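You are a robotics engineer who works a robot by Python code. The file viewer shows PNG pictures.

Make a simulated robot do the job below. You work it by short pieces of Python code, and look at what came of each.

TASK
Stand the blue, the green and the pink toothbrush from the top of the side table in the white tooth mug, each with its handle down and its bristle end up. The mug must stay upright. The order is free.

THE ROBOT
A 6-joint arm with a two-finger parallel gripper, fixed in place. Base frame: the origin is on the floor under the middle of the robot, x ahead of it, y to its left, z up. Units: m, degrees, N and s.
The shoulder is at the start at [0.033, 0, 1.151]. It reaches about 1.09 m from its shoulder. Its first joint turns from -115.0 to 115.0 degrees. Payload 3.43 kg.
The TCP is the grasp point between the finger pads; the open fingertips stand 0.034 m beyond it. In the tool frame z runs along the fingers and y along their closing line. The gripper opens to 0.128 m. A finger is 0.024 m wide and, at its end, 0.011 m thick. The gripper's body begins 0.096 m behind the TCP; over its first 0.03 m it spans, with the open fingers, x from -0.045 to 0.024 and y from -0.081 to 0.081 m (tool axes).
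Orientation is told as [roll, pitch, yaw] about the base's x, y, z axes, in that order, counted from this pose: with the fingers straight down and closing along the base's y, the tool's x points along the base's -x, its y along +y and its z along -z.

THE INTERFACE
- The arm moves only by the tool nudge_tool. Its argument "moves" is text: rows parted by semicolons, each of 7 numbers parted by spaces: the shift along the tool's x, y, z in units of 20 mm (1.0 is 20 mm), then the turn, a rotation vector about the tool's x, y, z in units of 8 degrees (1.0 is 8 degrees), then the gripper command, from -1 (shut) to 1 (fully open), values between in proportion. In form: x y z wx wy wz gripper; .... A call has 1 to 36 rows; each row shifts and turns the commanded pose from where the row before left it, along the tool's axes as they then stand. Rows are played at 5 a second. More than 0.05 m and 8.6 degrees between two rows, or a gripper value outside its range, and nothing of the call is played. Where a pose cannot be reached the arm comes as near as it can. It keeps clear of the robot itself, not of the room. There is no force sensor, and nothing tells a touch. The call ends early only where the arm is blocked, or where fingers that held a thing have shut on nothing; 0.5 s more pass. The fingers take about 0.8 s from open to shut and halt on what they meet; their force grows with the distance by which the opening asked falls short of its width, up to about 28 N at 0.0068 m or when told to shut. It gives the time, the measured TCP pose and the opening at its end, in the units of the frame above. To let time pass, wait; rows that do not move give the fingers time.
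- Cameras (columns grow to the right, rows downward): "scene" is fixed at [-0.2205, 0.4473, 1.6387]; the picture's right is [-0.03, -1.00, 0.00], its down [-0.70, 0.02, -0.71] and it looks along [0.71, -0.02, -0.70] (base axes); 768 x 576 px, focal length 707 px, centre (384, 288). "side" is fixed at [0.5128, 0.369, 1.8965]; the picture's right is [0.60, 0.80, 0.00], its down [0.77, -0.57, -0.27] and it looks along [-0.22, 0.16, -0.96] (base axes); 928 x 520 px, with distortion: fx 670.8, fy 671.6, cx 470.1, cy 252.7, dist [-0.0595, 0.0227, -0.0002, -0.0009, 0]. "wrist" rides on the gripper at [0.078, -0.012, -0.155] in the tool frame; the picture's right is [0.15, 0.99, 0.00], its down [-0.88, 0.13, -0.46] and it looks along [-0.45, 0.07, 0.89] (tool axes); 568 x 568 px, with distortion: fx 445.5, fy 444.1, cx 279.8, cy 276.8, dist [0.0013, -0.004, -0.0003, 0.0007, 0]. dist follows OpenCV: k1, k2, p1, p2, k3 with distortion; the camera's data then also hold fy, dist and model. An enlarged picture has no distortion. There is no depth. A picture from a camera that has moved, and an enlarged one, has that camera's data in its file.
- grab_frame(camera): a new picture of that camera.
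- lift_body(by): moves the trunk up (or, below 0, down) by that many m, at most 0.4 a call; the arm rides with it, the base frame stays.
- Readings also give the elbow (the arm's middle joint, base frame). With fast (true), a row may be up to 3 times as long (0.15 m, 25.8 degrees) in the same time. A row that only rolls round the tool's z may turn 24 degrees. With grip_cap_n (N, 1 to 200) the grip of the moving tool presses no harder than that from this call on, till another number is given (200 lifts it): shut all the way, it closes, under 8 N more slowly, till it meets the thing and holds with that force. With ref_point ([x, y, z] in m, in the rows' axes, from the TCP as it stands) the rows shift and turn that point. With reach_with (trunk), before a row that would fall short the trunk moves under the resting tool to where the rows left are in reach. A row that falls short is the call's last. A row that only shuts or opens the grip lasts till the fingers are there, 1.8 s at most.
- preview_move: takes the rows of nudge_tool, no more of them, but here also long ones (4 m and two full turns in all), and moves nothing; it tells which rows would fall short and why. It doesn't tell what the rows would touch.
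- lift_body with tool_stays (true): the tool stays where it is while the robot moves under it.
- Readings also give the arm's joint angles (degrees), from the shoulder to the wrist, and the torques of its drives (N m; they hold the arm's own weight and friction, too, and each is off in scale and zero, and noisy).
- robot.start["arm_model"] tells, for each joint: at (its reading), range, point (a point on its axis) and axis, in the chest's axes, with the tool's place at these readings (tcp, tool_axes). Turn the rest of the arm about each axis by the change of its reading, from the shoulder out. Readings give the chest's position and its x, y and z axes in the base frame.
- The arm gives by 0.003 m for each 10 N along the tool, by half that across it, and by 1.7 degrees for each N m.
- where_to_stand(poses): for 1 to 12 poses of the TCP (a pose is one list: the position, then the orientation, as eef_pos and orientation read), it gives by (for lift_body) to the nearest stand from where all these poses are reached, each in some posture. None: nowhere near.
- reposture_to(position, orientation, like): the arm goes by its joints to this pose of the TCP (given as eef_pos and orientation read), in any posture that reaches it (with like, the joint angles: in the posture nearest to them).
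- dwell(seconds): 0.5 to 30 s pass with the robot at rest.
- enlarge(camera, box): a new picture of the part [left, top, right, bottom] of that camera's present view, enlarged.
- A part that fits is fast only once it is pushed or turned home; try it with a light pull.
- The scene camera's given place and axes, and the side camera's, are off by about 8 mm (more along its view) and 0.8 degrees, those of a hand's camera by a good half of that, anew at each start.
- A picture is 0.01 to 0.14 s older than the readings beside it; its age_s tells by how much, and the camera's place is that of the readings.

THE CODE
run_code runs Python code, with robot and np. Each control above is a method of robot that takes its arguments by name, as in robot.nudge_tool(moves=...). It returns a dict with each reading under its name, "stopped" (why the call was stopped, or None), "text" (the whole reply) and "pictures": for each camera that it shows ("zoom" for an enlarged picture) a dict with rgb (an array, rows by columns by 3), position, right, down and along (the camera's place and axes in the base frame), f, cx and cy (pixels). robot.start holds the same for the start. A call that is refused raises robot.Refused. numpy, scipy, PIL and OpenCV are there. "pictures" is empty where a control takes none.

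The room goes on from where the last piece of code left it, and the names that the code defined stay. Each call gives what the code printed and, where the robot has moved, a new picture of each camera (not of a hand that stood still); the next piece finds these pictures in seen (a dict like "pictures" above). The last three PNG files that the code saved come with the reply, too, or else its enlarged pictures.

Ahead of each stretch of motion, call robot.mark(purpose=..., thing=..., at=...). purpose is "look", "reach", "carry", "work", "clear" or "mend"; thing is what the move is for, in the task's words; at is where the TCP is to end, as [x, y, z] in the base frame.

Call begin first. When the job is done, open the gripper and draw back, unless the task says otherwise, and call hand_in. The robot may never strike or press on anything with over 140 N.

Request:
begin()

```text
The code runs in /workdir/runs/start0.
time: 0.0
eef_pos: [0.4438, 0.0873, 1.2184]
orientation: [0.0, 0.1, 0.0]
gripper_width: 0.128
joint angles: [-12.0, -4.2, 0.0, 113.9, 0.0, 70.3, 12.0]
joint torques: [1.57, -10.18, 0.87, -10.29, 0.11, 0.12, 0.2]
elbow: [0.0435, 0.0027, 1.5721]
trunk travel left (down, up): [-0.666, 0.124]
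chest position: [0.0322, -0.0005, 1.1507]
chest axes: [[1.0, 0.0, 0.0], [0.0, 1.0, 0.0], [0.0, 0.0, 1.0]]
at 0 s; pictures: scene, wrist, side
```

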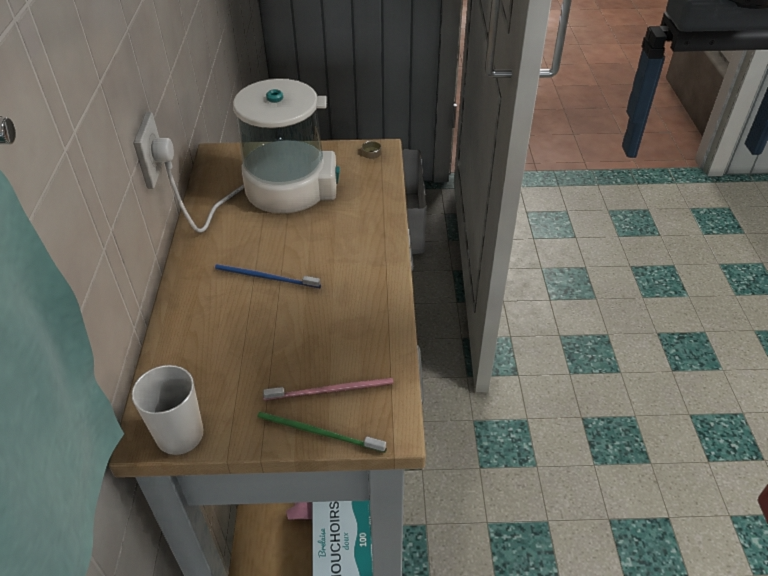

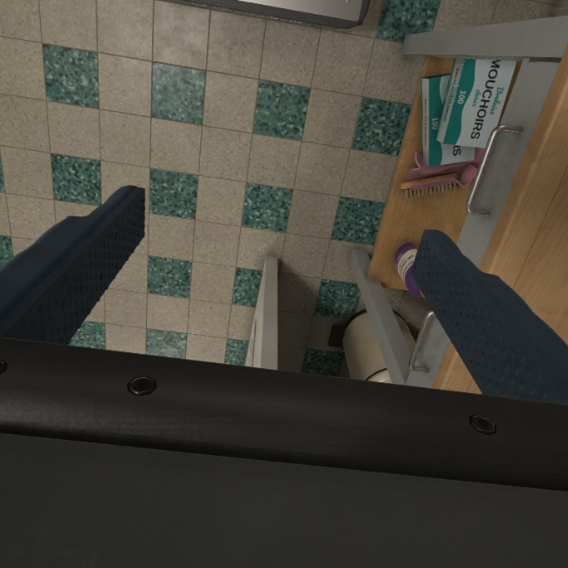

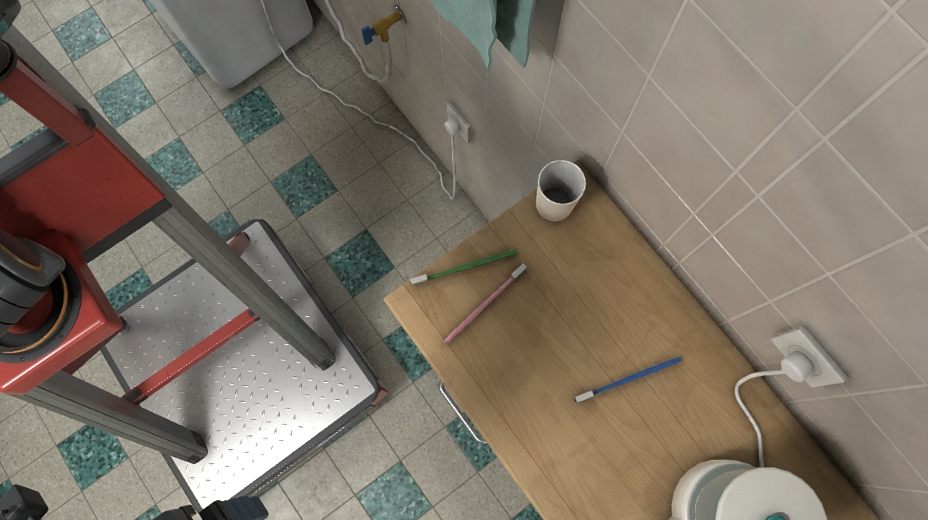

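```python
import json
s=robot.start
for k,v in s.items():
    if k!='pictures': print(k,':',v)
for k,v in s['pictures'].items():
    print(k,{a:(b if a!='rgb' else b.shape) for a,b in v.items()})
from PIL import Image
z1=robot.enlarge(camera='scene',box=[100,330,430,490])
z2=robot.enlarge(camera='side',box=[370,140,720,420])
for n,z in (('z1',z1),('z2',z2)):
    p=z['pictures']['zoom']; print({a:(b if a!='rgb' else b.shape) for a,b in p.items()})
    Image.fromarray(p['rgb']).save(n+'.png')
```

```text
stopped : None
text : time: 0.0
eef_pos: [0.4438, 0.0873, 1.2184]
orientation: [0.0, 0.1, 0.0]
gripper_width: 0.128
joint angles: [-12.0, -4.2, 0.0, 113.9, 0.0, 70.3, 12.0]
joint torques: [1.57, -10.18, 0.87, -10.29, 0.11, 0.12, 0.2]
elbow: [0.0435, 0.0027, 1.5721]
trunk travel left (down, up): [-0.666, 0.124]
chest position: [0.0322, -0.0005, 1.1507]
chest axes: [[1.0, 0.0, 0.0], [0.0, 1.0, 0.0], [0.0, 0.0, 1.0]]
time : 0.0
eef_pos : [0.4438, 0.0873, 1.2184]
orientation : [0.0, 0.1, 0.0]
gripper_width : 0.128
joint angles : [-12.0, -4.2, 0.0, 113.9, 0.0, 70.3, 12.0]
joint torques : [1.57, -10.18, 0.87, -10.29, 0.11, 0.12, 0.2]
elbow : [0.0435, 0.0027, 1.5721]
trunk travel left (down, up) : [-0.666, 0.124]
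chest position : [0.0322, -0.0005, 1.1507]
chest axes : [[1.0, 0.0, 0.0], [0.0, 1.0, 0.0], [0.0, 0.0, 1.0]]
arm_model : {'at': [-12.01, -4.22, 0.0, 113.94, 0.0, 70.27, 12.01], 'range': [[-112.0, 112.0], [-18.0, 155.0], [0.0, 0.0], [2.0, 147.0], [-164.0, 164.0], [-115.0, 115.0], [-172.0, 172.0]], 'point': [[0.0, 0.0, -0.0999], [0.0, 0.0, 0.0001], [-0.0091, -0.002, 0.1258], [0.0099, 0.002, 0.422], [0.1472, 0.0313, 0.4153], [0.4101, 0.0872, 0.3189], [0.4101, 0.0872, 0.2489]], 'axis': [[0.0, 0.0, -1.0], [-0.2081, 0.9781, 0.0], [0.0, 0.0, 0.0], [-0.2081, 0.9781, 0.0], [0.9207, 0.1959, -0.3376], [-0.2081, 0.9781, 0.0], [0.0001, 0.0, -1.0]], 'slides': [False, False, False, False, False, False, False], 'tcp': [0.4101, 0.0872, 0.0679], 'tool_axes': [[-1.0, 0.0, -0.0001], [0.0, 1.0, 0.0], [0.0001, 0.0, -1.0]]}
scene {'position': array([-0.2205,  0.4473,  1.6387]), 'right': array([-0.0283, -0.9996,  0.    ]), 'down': array([-0.7005,  0.0198, -0.7133]), 'along': array([ 0.7131, -0.0202, -0.7008]), 'f': 707.2, 'cx': 384.0, 'cy': 288.0, 'age_s': 0.127, 'rgb': (576, 768, 3)}
wrist {'position': array([0.365 , 0.0758, 1.3732]), 'right': array([-0.1461,  0.9892,  0.0011]), 'down': array([0.8806, 0.1296, 0.4558]), 'along': array([ 0.4507,  0.0676, -0.8901]), 'f': 445.5, 'cx': 279.8, 'cy': 276.8, 'fy': 444.1, 'dist': array([ 0.0013, -0.004 , -0.0003,  0.0007,  0.    ]), 'model': 'radial', 'age_s': 0.1, 'rgb': (568, 568, 3)}
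side {'position': array([0.5128, 0.369 , 1.8965]), 'right': array([0.5966, 0.8025, 0.    ]), 'down': array([ 0.7723, -0.5741, -0.2718]), 'along': array([-0.2181,  0.1621, -0.9624]), 'f': 670.8, 'cx': 470.1, 'cy': 252.7, 'fy': 671.6, 'dist': array([-0.0595,  0.0227, -0.0002, -0.0009,  0.    ]), 'model': 'radial', 'age_s': 0.119, 'rgb': (520, 928, 3)}
{'position': array([-0.2205,  0.4473,  1.6387]), 'right': array([-0.0283, -0.9996,  0.    ]), 'down': array([-0.7005,  0.0198, -0.7133]), 'along': array([ 0.7131, -0.0202, -0.7008]), 'f': 1645.8, 'cx': 660.9, 'cy': 4.1, 'age_s': 0.127, 'rgb': (576, 768, 3)}
{'position': array([0.5128, 0.369 , 1.8965]), 'right': array([0.5966, 0.8025, 0.    ]), 'down': array([ 0.7723, -0.5741, -0.2718]), 'along': array([-0.2181,  0.1621, -0.9624]), 'f': 1229.3, 'cx': 324.1, 'cy': 208.3, 'age_s': 0.119, 'rgb': (518, 928, 3)}
at 0 s; pictures: z1.png, z2.png
```

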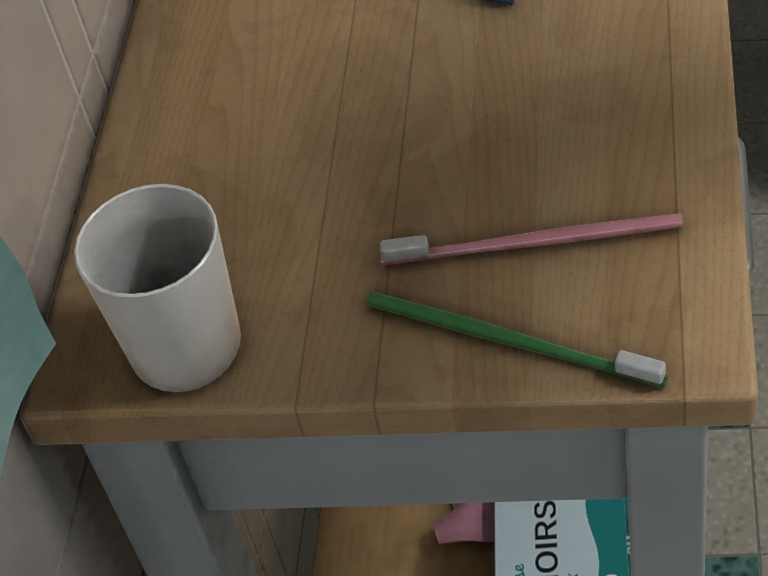

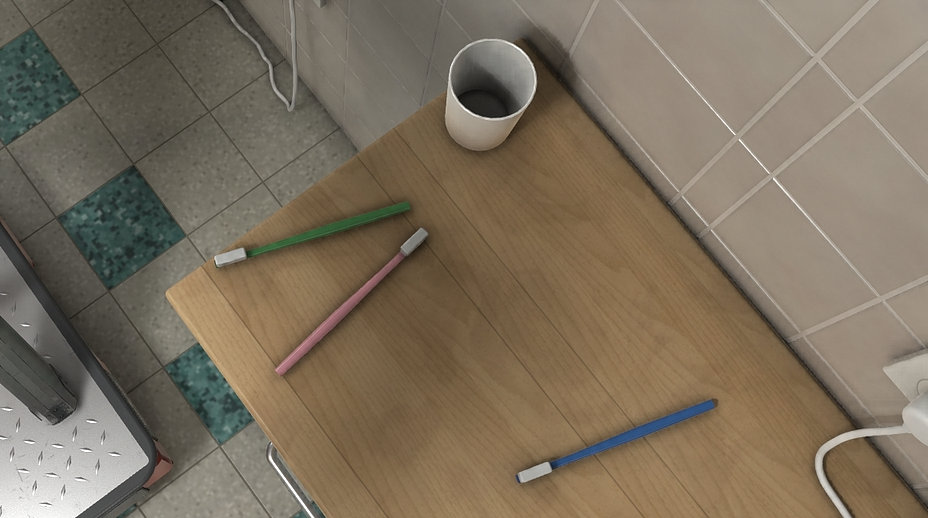

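```python
import cv2
def ray(p,uv):
    u,v=uv
    fx=p['f']; fy=p.get('fy',fx)
    if 'dist' in p:
        K=np.array([[fx,0,p['cx']],[0,fy,p['cy']],[0,0,1]])
        x,y=cv2.undistortPoints(np.array([[[u,v]]],float),K,np.array(p['dist'],float))[0,0]
    else:
        x,y=(u-p['cx'])/fx,(v-p['cy'])/fy
    d=np.array(p['right'])*x+np.array(p['down'])*y+np.array(p['along'])
    return np.array(p['position'],float),d/np.linalg.norm(d)
def proj(p,X):
    X=np.atleast_2d(X)-np.array(p['position'])
    x=X@p['right'];y=X@p['down'];z=X@p['along']
    x=x/z;y=y/z
    if 'dist' in p:
        k1,k2,p1,p2,k3=p['dist'];r=x*x+y*y;c=1+k1*r+k2*r*r+k3*r**3
        x,y=x*c+2*p1*x*y+p2*(r+2*x*x),y*c+p1*(r+2*y*y)+2*p2*x*y
    return np.c_[p['cx']+p['f']*x,p['cy']+p.get('fy',p['f'])*y]
def tri(*rs):
    A=np.zeros((3,3));b=np.zeros(3)
    for o,d in rs:
        M=np.eye(3)-np.outer(d,d);A+=M;b+=M@o
    X=np.linalg.solve(A,b)
    return X,[float(np.linalg.norm(np.cross(X-o,d))) for o,d in rs]
def onz(r,z):
    o,d=r;return o+d*(z-o[2])/d[2]
def zoom(cam,box,name):
    p=robot.enlarge(camera=cam,box=box)['pictures']['zoom']
    Image.fromarray(p['rgb']).save(name+'.png');return p
Z1=z1['pictures']['zoom'];Z2=z2['pictures']['zoom']
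S0=s['pictures']
np.set_printoptions(precision=4,suppress=True)
for n,a,b in [('g tail',(369,299),(410,206)),('g head',(665,382),(214,262)),('p tail',(682,219),(277,373)),('p head',(382,260),(427,232)),('corner',(757,398),(166,292)),('mugrim',(147,240),(492,79))]:
    print(n,tri(ray(Z1,a),ray(Z2,b)))
for n,a,b in [('b tail',(216,267),(717,403)),('b head',(321,286),(517,479))]:
    print(n,tri(ray(S0['scene'],a),ray(Z2,b)))
Za=zoom('scene',[120,350,260,465],'za')
Zb=zoom('side',[490,145,650,235],'zb')
Zc=zoom('scene',[200,225,340,330],'zc')
```

```text
g tail (array([0.3244, 0.598 , 0.8776]), [0.0031310892411233688, 0.0031310892411234455])
g head (array([0.2644, 0.4342, 0.88  ]), [0.0028114443003353666, 0.0028114443003353917])
p tail (array([0.3727, 0.4213, 0.8811]), [0.003055393388924484, 0.003055393388924359])
p head (array([0.3514, 0.5944, 0.8776]), [0.0042576907416934425, 0.004257690741693737])
corner (array([0.259 , 0.386 , 0.8708]), [0.0037526079352099805, 0.003752607935210136])
mugrim (array([0.2971, 0.6953, 0.9708]), [0.0027037120601254073, 0.002703712060125054])
b tail (array([0.6086, 0.6949, 0.8796]), [0.00527314070143366, 0.005273140701433587])
b head (array([0.5578, 0.5256, 0.8816]), [0.00378242058160571, 0.0037824205816058753])
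at 0 s; pictures: za.png, zb.png, zc.png
```

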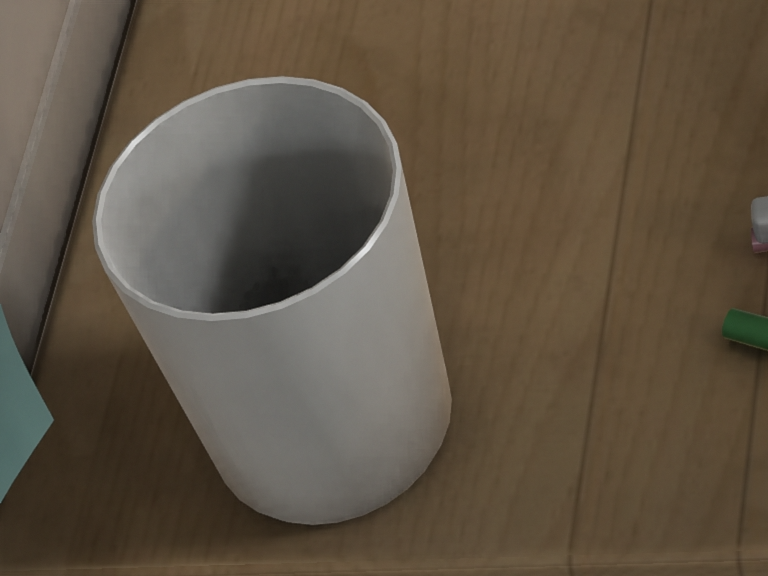

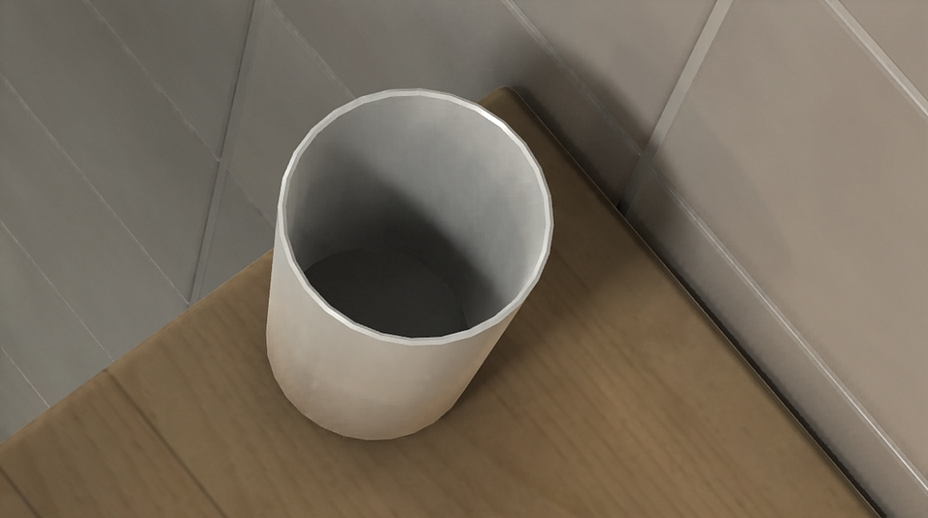

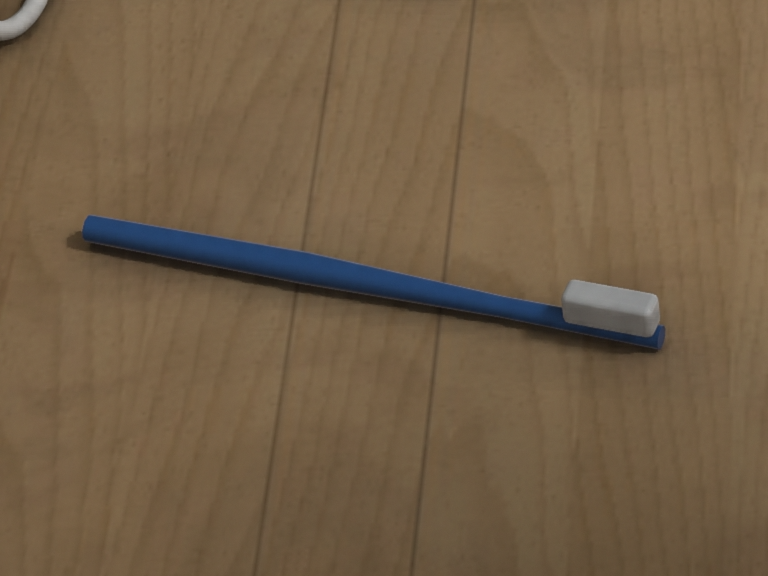

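```python
Zf=zoom('scene',[588,20,768,170],'zf')
Zw1=zoom('wrist',[0,150,200,350],'zw1')
Zw2=zoom('wrist',[368,200,568,400],'zw2')
```

```text
at 0 s; pictures: zf.png, zw1.png, zw2.png
```

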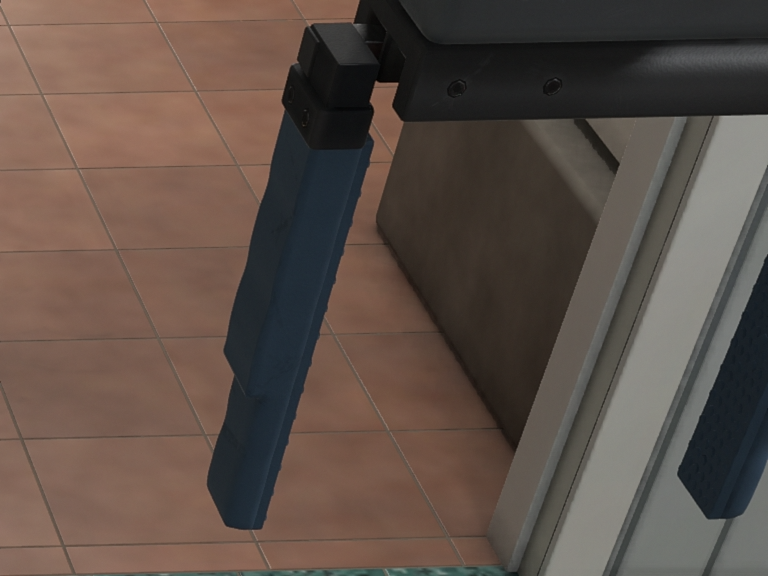

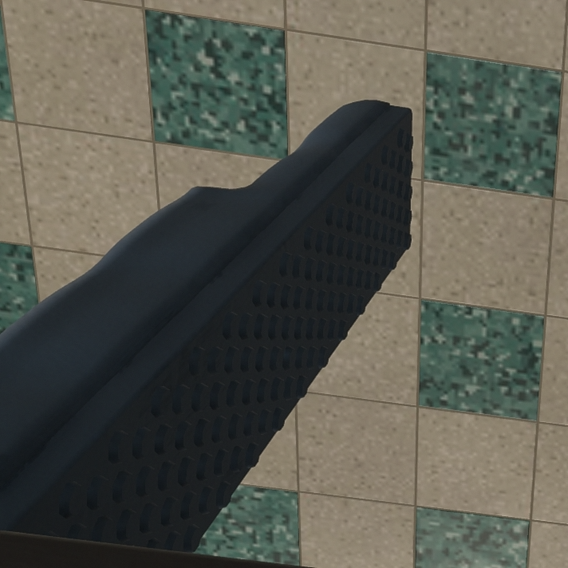

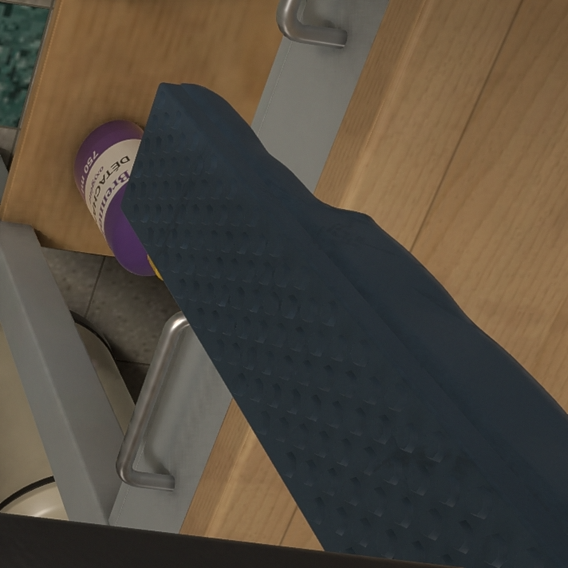

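```python
from scipy.spatial.transform import Rotation as Rot
R0=np.diag([-1.,1,-1])
def RofO(o): return Rot.from_euler('xyz',o,degrees=True).as_matrix()@R0
def OofR(R): return Rot.from_matrix(R@R0.T).as_euler('xyz',degrees=True)
P=np.array(s['eef_pos']);R=RofO(s['orientation'])
def totool(r,P,R): return R.T@(r[0]-P),R.T@r[1]
for Z,uv,y in [(Zw1,(412,109),-.064),(Zw1,(410,246),-.064),(Zw2,(161,83),.064),(Zw2,(122,207),.064),(Zw1,(197,550),-.064),(Zw2,(325,550),.064)]:
    o,d=totool(ray(Z,uv),P,R); print(o+d*(y-o[1])/d[1], o+d*(0.034-o[2])/d[2])
for t in [(.012,.064,.034),(.012,.075,.034),(-.012,.075,.034),(.012,-.064,.034),(-.012,-.064,.034)]:
    print(t,proj(Zf,P+R@np.array(t)))
W=S0['wrist']
print(R.T@(W['position']-P),R.T@W['right'],R.T@W['down'],R.T@W['along'])
print('towel tip',tri(ray(S0['scene'],(123,433)),ray(S0['side'],(524,66))),tri(ray(S0['scene'],(123,433)),ray(S0['side'],(488,67))))
for uv in [(510,88),(880,515)]: print('table back edge',onz(ray(Zb,uv),0.872))
Zs1=zoom('side',[380,0,700,180],'zs1')
Zs2=zoom('scene',[0,80,480,440],'zs2')
Zs3=zoom('side',[560,300,928,520],'zs3')
```

```text
[ 0.0135 -0.064   0.0454] [ 0.0173 -0.061   0.034 ]
[-0.0104 -0.064   0.0449] [-0.0055 -0.0611  0.034 ]
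[0.0165 0.064  0.0343] [0.0166 0.0639 0.034 ]
[-0.0059  0.064   0.0342] [-0.0058  0.0639  0.034 ]
[-0.0111 -0.064  -0.0415] [-0.0713 -0.0991  0.034 ]
[-0.0055  0.064  -0.0494] [-0.0725  0.1239  0.034 ]
(0.012, 0.064, 0.034) [[247.6969 551.9289]]
(0.012, 0.075, 0.034) [[210.1316 552.544 ]]
(-0.012, 0.075, 0.034) [[188.3543 506.159 ]]
(0.012, -0.064, 0.034) [[683.2708 544.7971]]
(-0.012, -0.064, 0.034) [[651.5448 498.7373]]
[ 0.0791 -0.0115 -0.1547] [ 0.1461  0.9892 -0.0008] [-0.8798  0.1296 -0.4573] [-0.4523  0.0676  0.8893]
towel tip (array([0.1636, 0.7001, 1.0864]), [0.02099466533711962, 0.02099466533711938]) (array([0.1432, 0.671 , 1.1084]), [0.0026555947800321685, 0.0026555947800319707])
table back edge [0.2597 0.7805 0.872 ]
table back edge [0.4215 0.7819 0.872 ]
at 0 s; pictures: zs1.png, zs2.png, zs3.png
```

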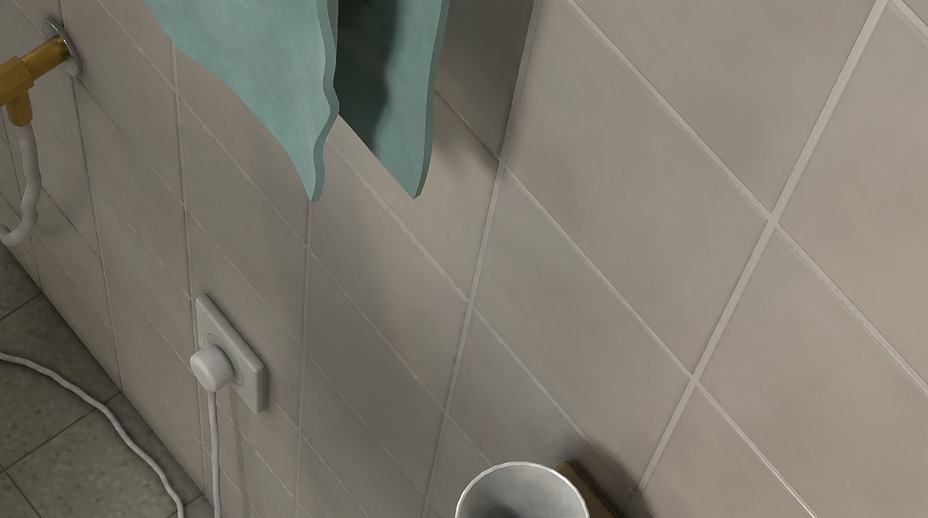

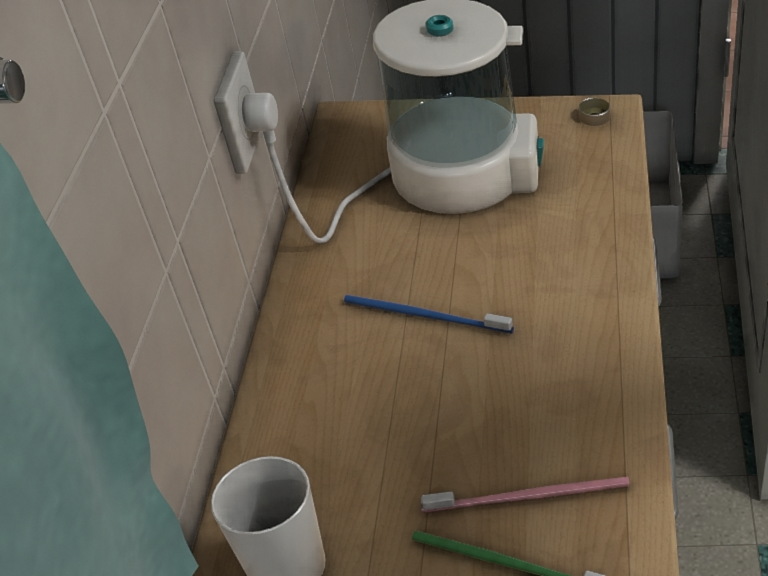

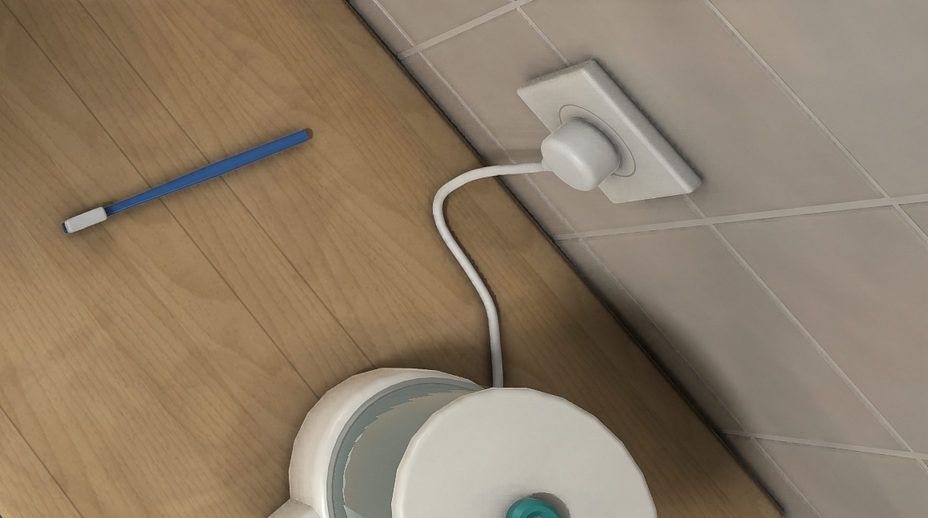

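```python
from scipy.optimize import least_squares
from scipy.spatial.transform import Slerp
am=s['arm_model'];CH=np.array([0.033,0,1.151])
def fk(q,ch=None):
    ch=CH if ch is None else ch
    Rm=np.eye(3);t=np.zeros(3);pts=[]
    for i in range(7):
        a=np.array(am['axis'][i],float);p=np.array(am['point'][i])
        pts.append(Rm@p+t+ch)
        if np.linalg.norm(a)<.5: continue
        r=Rot.from_rotvec(a/np.linalg.norm(a)*np.radians(q[i]-am['at'][i])).as_matrix()
        t=t+Rm@(p-r@p);Rm=Rm@r
    return Rm@np.array(am['tcp'])+t+ch,Rm@np.array(am['tool_axes']).T,np.array(pts)
def ik(P,R,q0):
    idx=[0,1,3,4,5,6]
    def f(x):
        q=np.zeros(7);q[idx]=x;p,r,_=fk(q)
        return np.r_[(p-P)*10,Rot.from_matrix(r@R.T).as_rotvec()]
    o=least_squares(f,np.array(q0,float)[idx]);q=np.zeros(7);q[idx]=o.x
    return q,o.cost
UP=np.array([0,0,1.])
def unit(v): v=np.array(v,float);return v/np.linalg.norm(v)
def az(a): return np.array([np.cos(np.radians(a)),np.sin(np.radians(a)),0])
def handR(b,n,al,side):
    # b head->tail, n: direction hand->brush normal to b; side=+1 camera on tail side
    b=unit(b);n=unit(n-b*(n@b));a=np.radians(al)
    z=np.sin(a)*b+np.cos(a)*n;x=side*(np.cos(a)*b-np.sin(a)*n)
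    return np.c_[x,np.cross(z,x),z]
def pickpose(tail,head,al,side,sg,zc):
    b=np.array(tail)-np.array(head);b[2]=0;b=unit(b)
    R=handR(b,-UP,al,side)
    c=np.array(tail)-b*sg;c[2]=zc   # lowest (head side) corner
    return c-R@np.array([-side*.012,0,.034]),R
def placepose(T,lam,psi,phi,al,side,sg):
    u=np.cos(np.radians(lam))*UP+np.sin(np.radians(lam))*az(psi)
    R=handR(-u,az(phi),al,side)
    return T+u*sg-R@np.array([-side*.012,0,.031]),R
BR={'g':(np.array([0.3244,0.598,0.878]),np.array([0.2644,0.4342,0.878])),'p':(np.array([0.3727,0.4213,0.878]),np.array([0.3514,0.5944,0.878])),'b':(np.array([0.6086,0.6949,0.878]),np.array([0.5578,0.5256,0.878]))}
T0=np.array([0.297,0.695,0.878])
seq=[('p pick',pickpose(*BR['p'],15,1,.138,.875)),('p place',placepose(T0,18,140,80,15,1,.138)),
('g pick',pickpose(*BR['g'],25,-1,.138,.875)),('g place',placepose(T0,18,90,110,25,-1,.138)),
('b pick',pickpose(*BR['b'],25,1,.138,.875)),('b place',placepose(T0,18,30,100,25,1,.138))]
q=np.array(am['at']);Pp,Rp=P,R
for n,(p_,r_) in seq:
    sl=Slerp([0,1],Rot.from_matrix([Rp,r_]));qs=[]
    for t in np.linspace(0,1,25):
        q,c=ik(Pp+(p_-Pp)*t+UP*0.4*t*(1-t),sl(t).as_matrix(),q);qs.append(q)
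    qs=np.array(qs)
    print(n,p_,OofR(r_).round(0),'turn',np.degrees(Rot.from_matrix(r_@Rp.T).magnitude()).round(0),'\n  q',q.round(0),'min',qs.min(0).round(0),'max',qs.max(0).round(0),'wrist',fk(q)[2][5])
    Pp,Rp=p_,r_
Zp=zoom('side',[410,255,565,350],'zp')
```

```text
p pick [0.3562 0.5555 0.9109] [ 0. 15. 97.] turn 98.0 
  q [-63.  50.   0.  80.  -9.  63. -29.] min [-63.  -4.   0.  80.  -9.  63. -29.] max [-12.  50.   0. 114.   0.  74.  12.] wrist [0.3483 0.62   1.1534]
p place [0.2581 0.6898 1.0108] [-35. -62. 111.] turn 82.0 
  q [ -71.   35.    0.  119.  177.   42. -196.] min [ -71.   23.    0.   80.   -9.    3. -196.] max [-63.  50.   0. 119. 177.  63. -29.] wrist [0.1912 0.4686 1.1086]
g pick [0.2757 0.4651 0.9109] [  0. -25.  70.] turn 46.0 
  q [ -61.   26.    0.  131.  119.    5. -128.] min [ -71.   15.    0.  119.  108.    3. -196.] max [ -61.   35.    0.  131.  178.   42. -117.] wrist [0.2393 0.3655 1.1384]
g place [0.3089 0.7089 1.0209] [ -9.  48. -77.] turn 152.0 
  q [-56.  41.   0.  91.  70.  43.  77.] min [ -61.   22.    0.   91.   25.    5. -128.] max [-56.  41.   0. 131. 119.  49.  77.] wrist [0.3902 0.5396 1.1875]
b pick [0.5679 0.5594 0.9109] [   0.   25. -107.] turn 43.0 
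  q [-42.  49.   0.  84.  28.  28. 127.] min [-56.  35.   0.  84.  28.  28.  77.] max [-42.  49.   0.  91.  70.  43. 127.] wrist [0.5375 0.4578 1.1384]
b place [0.3413 0.6844 1.0147] [ 31. -55.  74.] turn 172.0 
  q [-51.  42.   0.  98.  92.  48. 247.] min [-51.  42.   0.  70.  23.  28. 127.] max [-42.  49.   0.  98.  92.  65. 247.] wrist [0.4159 0.4792 1.1386]
at 0 s; pictures: zp.png
```

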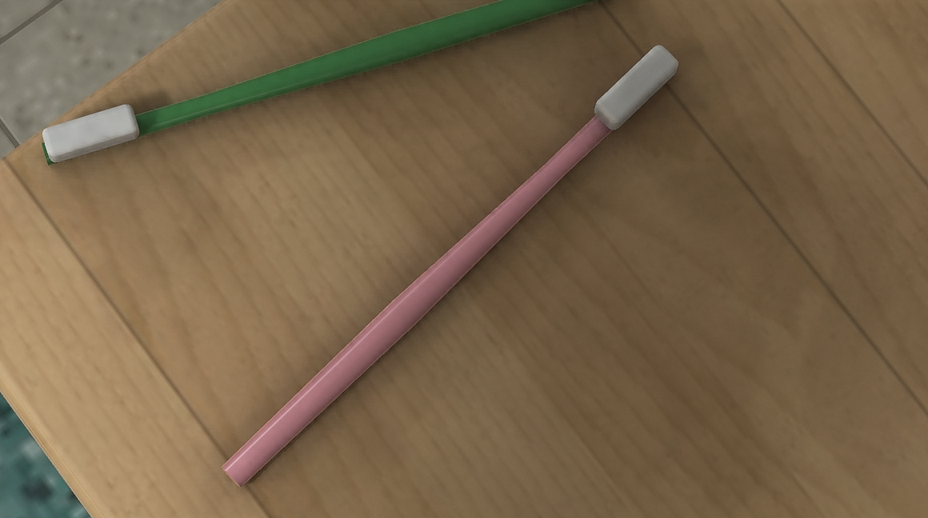

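```python
from math import comb
class St: pass
st=St();st.P=np.array([0.4433,0.0872,1.2187]);st.R=RofO([0,0,0]);st.w=0.128;st.q=np.array(am['at'])
LOG=[]
def bez(pts,t):
    n=len(pts)-1;return sum(comb(n,i)*t**i*(1-t)**(n-i)*np.array(p,float) for i,p in enumerate(pts))
def sm(t,a=0,b=1):
    x=np.clip((t-a)/(b-a),0,1);return x*x*(3-2*x)
def seg(ctrl,Ra,Rb,ra=0,rb=1,n=200):
    sl=Slerp([0,1],Rot.from_matrix([Ra,Rb]))
    return [(bez(ctrl,t),sl(sm(t,ra,rb)).as_matrix()) for t in np.linspace(0,1,n)]
def timed(path,vp=0.035,vr=7.0,ramp=2.5):
    Ps=np.array([p for p,_ in path]);Rs=Rot.from_matrix([r for _,r in path])
    d=np.maximum(np.linalg.norm(np.diff(Ps,axis=0),axis=1)/vp,np.degrees((Rs[1:]*Rs[:-1].inv()).magnitude())/vr)+1e-9
    S=np.r_[0,np.cumsum(d)];n=1
    while True:
        i=np.arange(n)+.5;v=np.minimum(1,np.minimum(i,n-i)/ramp)
        if v.sum()>=S[-1]: break
        n+=1
    ss=np.minimum(np.cumsum(v)/v.sum()*S[-1],S[-1]);sl=Slerp(S,Rs)
    return [(np.array([np.interp(x,S,Ps[:,k]) for k in range(3)]),sl(x).as_matrix()) for x in ss]
def rows(poses,ws):
    P,R=st.P,st.R;out=[]
    for (p,r),w in zip(poses,ws):
        v=np.r_[R.T@(p-P)/.02,np.degrees(Rot.from_matrix(R.T@r).as_rotvec())/8,np.clip(2*w/.128-1,-1,1)]
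        out.append(' '.join('%.5f'%x for x in v));P,R=p,r
    return '; '.join(out)
def widths(poses,w):
    if w is None: return [st.w]*len(poses)
    if np.isscalar(w): return [w]*len(poses)
    return list(w)
def check(poses,w=None):
    q=st.q.copy();qs=[q];
    for p,r in poses:
        q,c=ik(p,r,q);qs.append(q)
    qs=np.array(qs)
    print(len(poses),'rows; q end',q.round(0),'min',qs.min(0).round(0),'max',qs.max(0).round(0),'step',np.abs(np.diff(qs,axis=0)).max(0).round(1))
    print(robot.preview_move(moves=rows(poses,widths(poses,w)))['text'])
def play(poses,w=None,**kw):
    ws=widths(poses,w)
    r=robot.nudge_tool(moves=rows(poses,ws),**kw)
    st.P,st.R=poses[-1];st.w=ws[-1];st.q=np.array(r['joint angles']);st.r=r
    st.Pm=np.array(r['eef_pos']);st.Rm=RofO(r['orientation'])
    print(r['text']);print('stopped',r['stopped'],'err mm',((st.Pm-st.P)*1000).round(1),'deg',np.degrees(Rot.from_matrix(st.Rm@st.R.T).as_rotvec()).round(2))
    LOG.append((st.P.copy(),st.R.copy(),r))
    return r
Pg,Rg=pickpose(*BR['p'],12,1,.138,.875)
Ppre=Pg-Rg[:,2]*0.05
mv=timed(seg([st.P,st.P+np.array([-0.03,0.25,-0.04]),Ppre-Rg[:,2]*0.10+np.array([0,-0.03,0]),Ppre],st.R,Rg,0,0.85))
check(mv,0.04)
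```

```text
21 rows; q end [-63.  45.   0.  81.  -7.  64. -30.] min [-63.  -4.   0.  81.  -7.  64. -32.] max [-12.  45.   0. 114.   0.  70.  19.] step [4.6 3.9 0.  3.  0.7 1.3 4.7]
every row is in reach
at 0 s; pictures: scene, wrist, side
```

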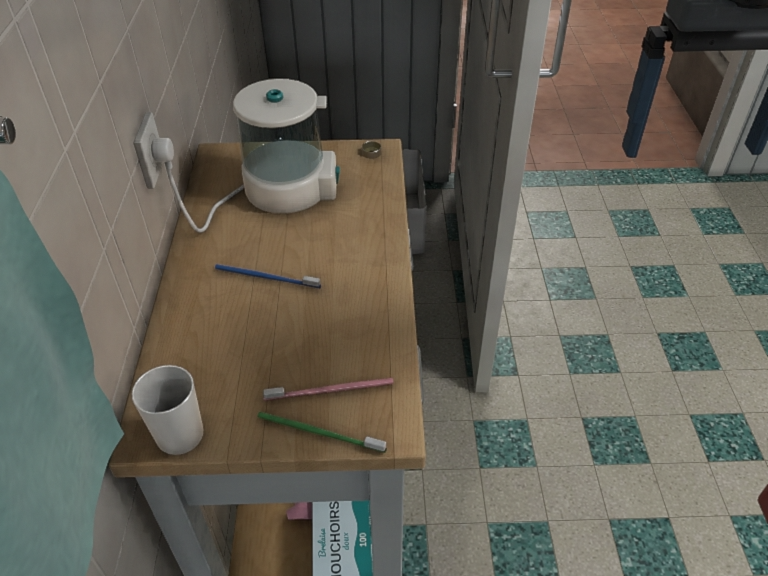

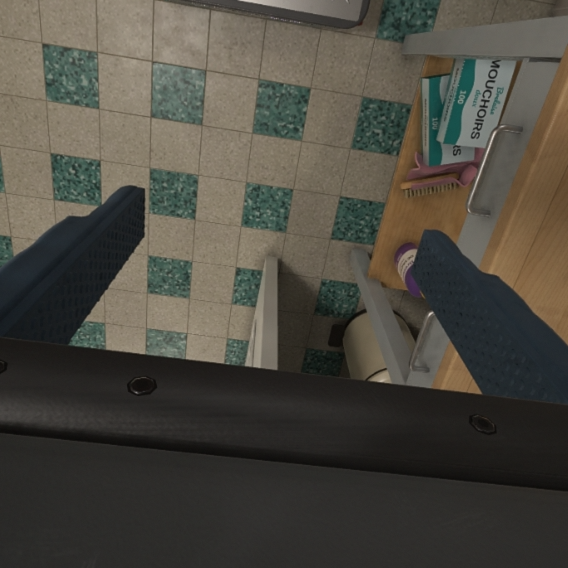

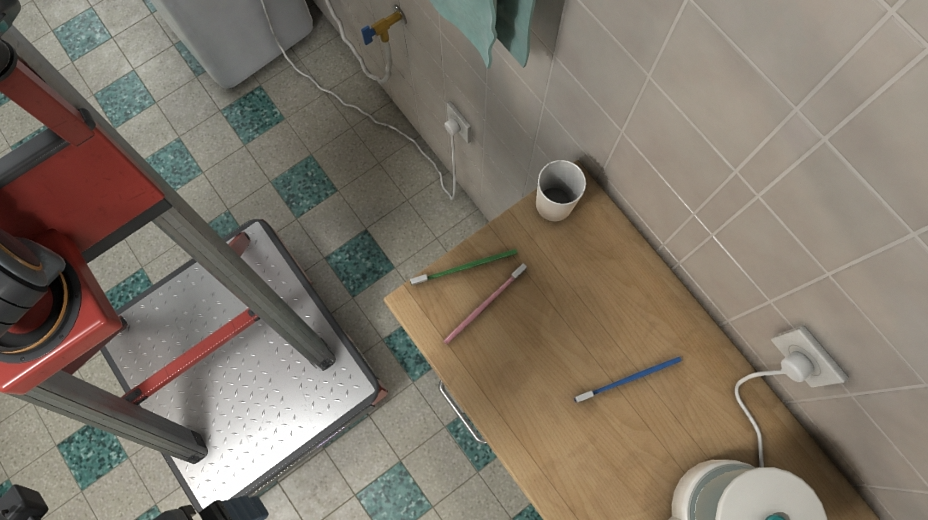

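```python
def zq(cam,box): return robot.enlarge(camera=cam,box=box)['pictures']['zoom']
K={}
K['sc_gp']=zq('scene',[245,340,435,482])
K['sc_tab']=zq('scene',[90,220,440,482])
K['sd_g']=zq('side',[375,225,540,317])
K['sd_b']=zq('side',[550,335,705,422])
K['sd_tab']=zq('side',[370,220,690,400])
K['w0']=zq('wrist',[284,0,568,284])
robot.mark(purpose='reach',thing='pink toothbrush',at=Pg.tolist())
n=len(mv)
r=play(mv,[0.128+(0.04-0.128)*min(1,(i+1)/12) for i in range(n)])
K['sc_1']=zoom('scene',[225,290,415,432],'a')
K['sd_1']=zoom('side',[400,190,620,313],'b')
```

```text
time: 4.7
eef_pos: [0.3532, 0.5627, 0.9598]
orientation: [-0.1, 11.9, 96.9]
gripper_width: 0.0399
joint angles: [-62.9, 45.0, 0.0, 80.8, -7.3, 64.3, -30.3]
joint torques: [2.2, -30.3, 0.9, -9.28, 0.01, 0.33, 0.13]
elbow: [0.1803, 0.2896, 1.4201]
joints allow a turn about the tool's z of: [200.0, -140.0]
trunk travel left (down, up): [-0.666, 0.124]
chest position: [0.0322, -0.0003, 1.1507]
chest axes: [[1.0, 0.0, 0.0], [0.0, 1.0, -0.0002], [0.0, 0.0002, 1.0]]
stopped None err mm [-1.9 -1.3  0.1] deg [ 0.11 -0.08 -0.09]
at 5 s; pictures: scene, wrist, side, a.png, b.png
```

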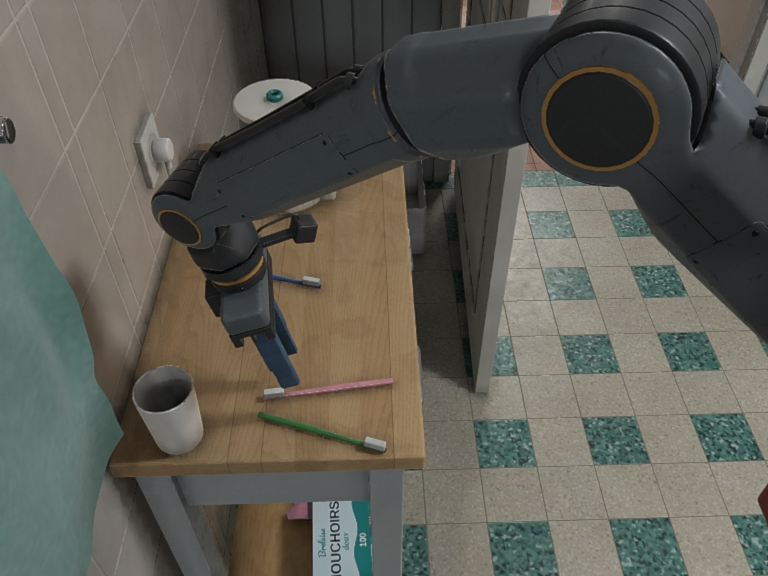

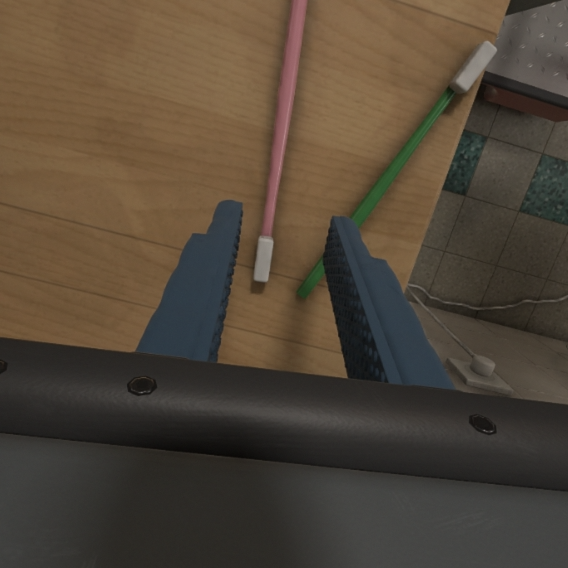

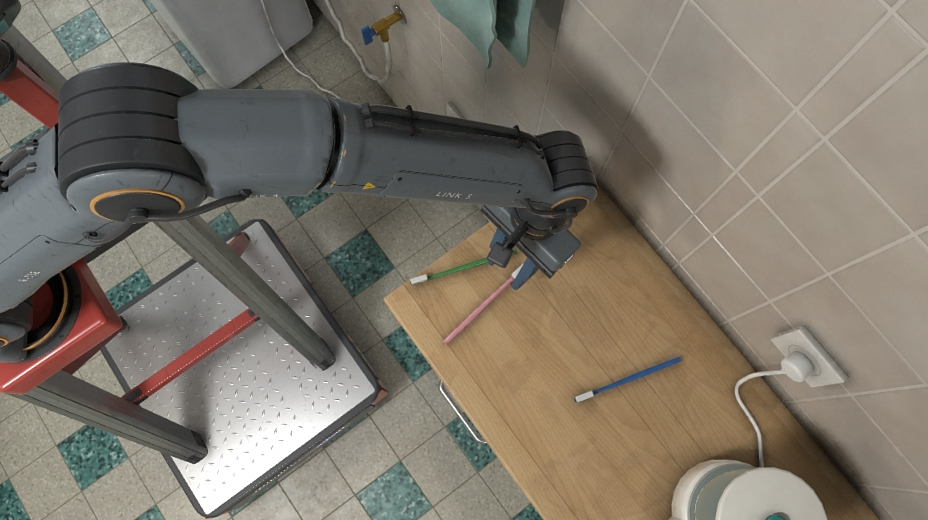

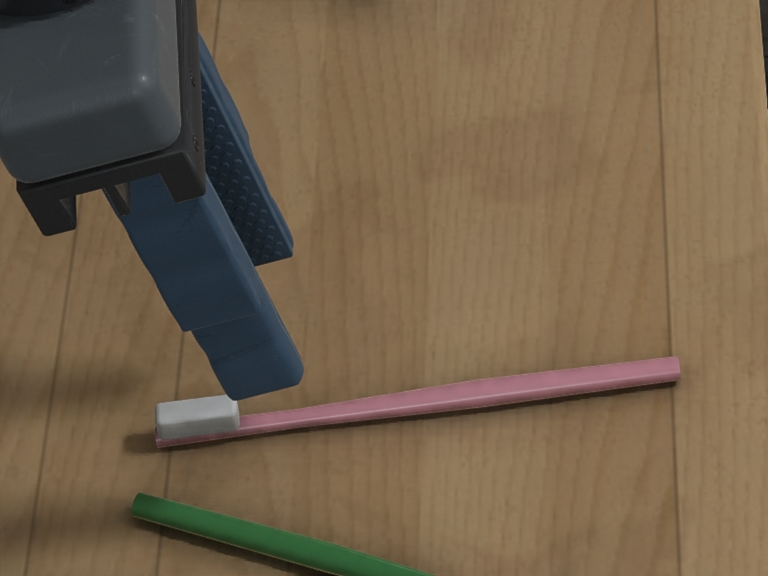

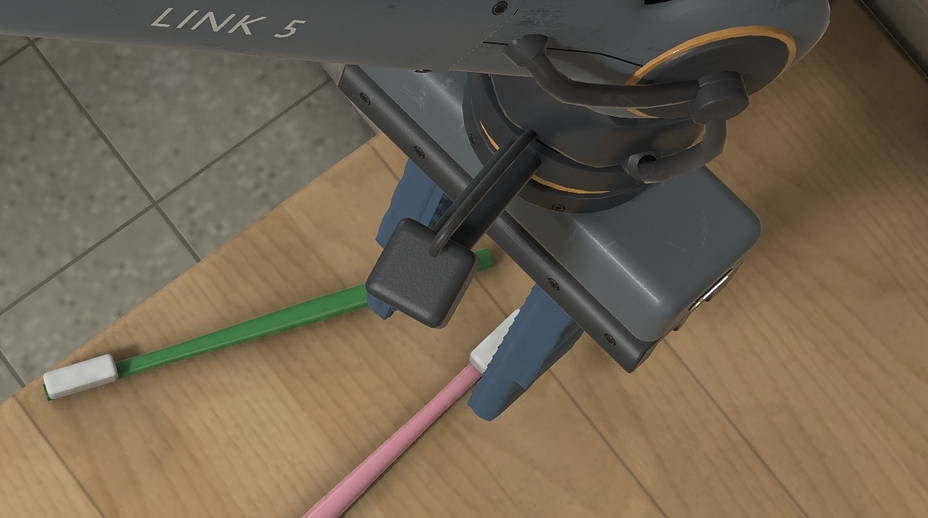

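```python
POSE={0:(np.array(s['eef_pos']),RofO(s['orientation'])),1:(st.Pm.copy(),st.Rm.copy())}
K['w1']=seen['wrist']
K['sc_1z']=zoom('scene',[235,330,363,426],'a')
K['sd_1z']=zoom('side',[400,225,555,312],'b')
K['w1z']=zoom('wrist',[200,165,370,335],'c')
```

```text
at 5 s; pictures: a.png, b.png, c.png
```

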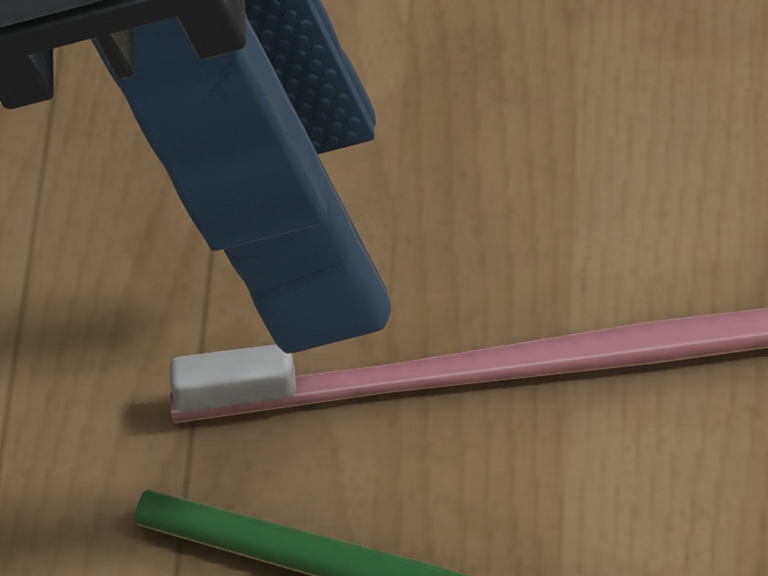

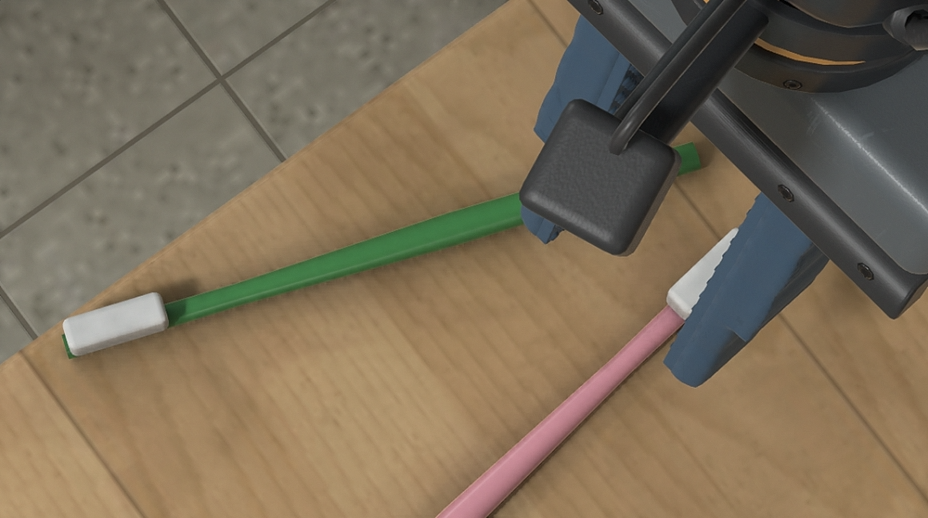

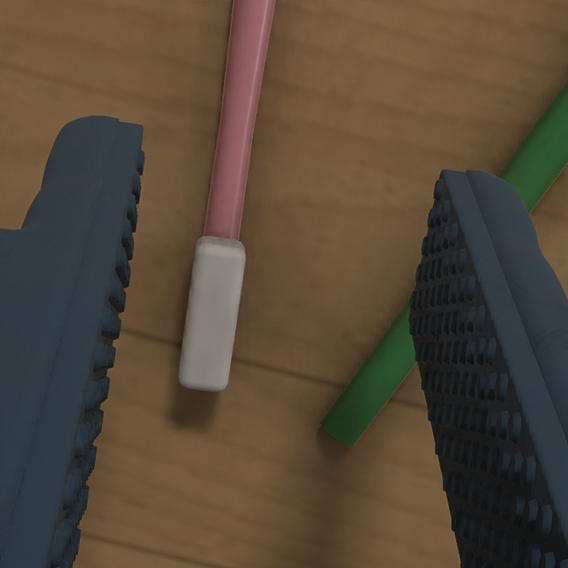

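```python
K['w1g']=zoom('wrist',[418,0,568,150],'a')
K['w1f']=zoom('wrist',[368,100,568,300],'b')
K['w1s']=zoom('wrist',[388,270,568,450],'c')
```

```text
at 5 s; pictures: a.png, b.png, c.png
```

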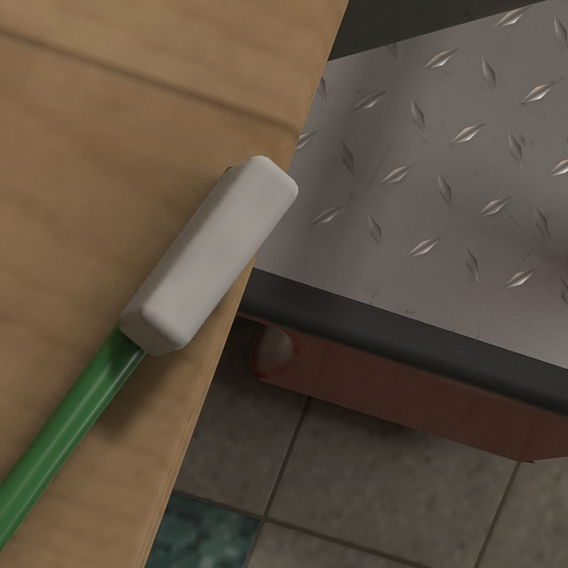

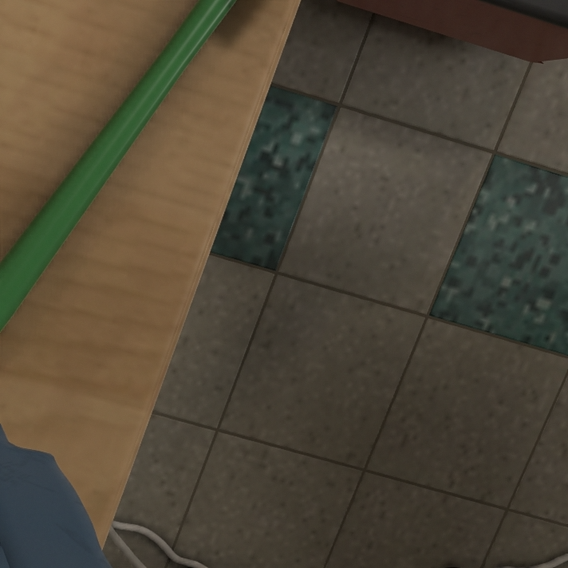

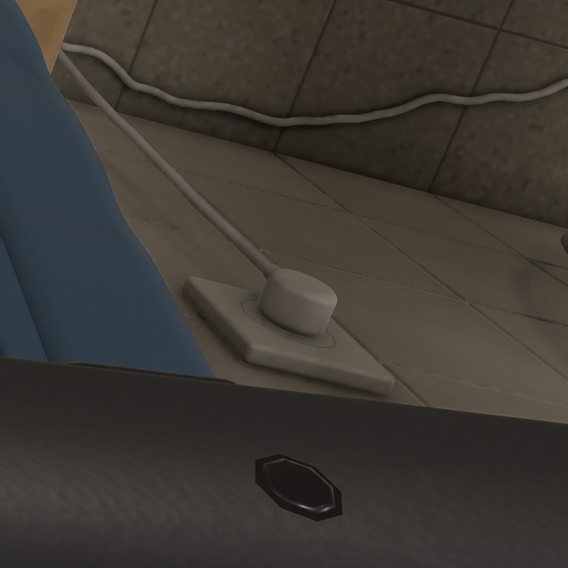

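```python
for k,Wp in ((0,S0['wrist']),(1,K['w1'])):
    P_,R_=POSE[k];print(R_.T@(Wp['position']-P_),R_.T@Wp['right'],R_.T@Wp['along'])
OBS=[] # (cam,pic,pose,kind,key,uv,sigma)
WID={0:0.128,1:0.040}
def ob(cam,pic,pose,kind,key,uv,sg=1.5): OBS.append((cam,{a:b for a,b in pic.items() if a!='rgb'},pose,kind,key,np.array(uv,float),sg))
fl=[('wrist',Zw1,0,[(146,10),(286,30),(426,49),(152,141),(287,162),(423,180),(421,299),(549,315),(418,404),(542,420),(416,499),(537,515),(556,197),(563,67)]),
('wrist',S0['wrist'],0,[(259,79),(310,85),(305,138),(255,133),(361,97),(353,149),(246,184),(292,190),(289,231),(340,197),(334,236)]),
('wrist',K['w1f'],1,[(340,105),(494,152),(276,272),(429,317),(218,430),(365,470),(510,510)]),
('side',K['sd_1z'],1,[(221,78)]),('side',K['sd_1'],1,[(157,204),(33,42)]),
('side',Z2,0,[(135,167),(187,236),(111,288),(58,217),(264,181),(209,115),(82,97),(155,47),(32,31)]),
('scene',S0['scene'],0,[(474,420),(528,419),(536,465),(478,467),(583,418),(637,417),(652,462),(594,464),(692,415),(747,414),(709,461),(543,268),(589,267),(597,298),(550,300),(633,266),(678,265),(691,296),(644,298),(488,523),(549,521),(610,519),(671,518)])]
for cam,pic,k,l in fl:
    print(cam,k,[tuple(onz(ray(pic,uv),0)[:2].round(3).tolist()) for uv in l])
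```

```text
[ 0.0791 -0.0115 -0.1547] [ 0.1461  0.9892 -0.0008] [-0.4523  0.0676  0.8893]
[ 0.077  -0.0136 -0.156 ] [ 0.1453  0.9893 -0.0019] [-0.449   0.0676  0.891 ]
wrist 0 [(0.745, -0.567), (0.744, -0.42), (0.743, -0.27), (0.892, -0.573), (0.895, -0.424), (0.894, -0.271), (1.044, -0.272), (1.043, -0.119), (1.19, -0.273), (1.19, -0.119), (1.332, -0.274), (1.334, -0.118), (0.892, -0.12), (0.741, -0.121)]
wrist 0 [(0.447, 0.03), (0.442, 0.175), (0.588, 0.186), (0.595, 0.037), (0.452, 0.325), (0.598, 0.335), (0.752, 0.028), (0.75, 0.173), (0.888, 0.185), (0.75, 0.327), (0.884, 0.335)]
wrist 1 [(-0.142, 0.337), (-0.289, 0.338), (-0.14, 0.485), (-0.29, 0.486), (-0.14, 0.634), (-0.288, 0.634), (-0.438, 0.636)]
side 1 [(-0.012, 0.636)]
side 1 [(-0.01, 0.637), (-0.161, 0.636)]
side 0 [(-0.155, 0.484), (-0.01, 0.486), (-0.012, 0.341), (-0.159, 0.338), (-0.012, 0.638), (-0.157, 0.632), (-0.307, 0.482), (-0.309, 0.629), (-0.455, 0.48)]
scene 0 [(0.917, 0.165), (0.916, 0.014), (0.77, 0.019), (0.769, 0.172), (0.915, -0.139), (0.914, -0.291), (0.771, -0.29), (0.769, -0.135), (0.916, -0.446), (0.915, -0.601), (0.769, -0.441), (1.529, -0.144), (1.529, -0.301), (1.381, -0.293), (1.376, -0.138), (1.53, -0.453), (1.531, -0.608), (1.381, -0.602), (1.376, -0.446), (0.612, 0.167), (0.613, 0.015), (0.614, -0.137), (0.612, -0.29)]
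at 5 s; pictures: none, as the robot has not moved
```

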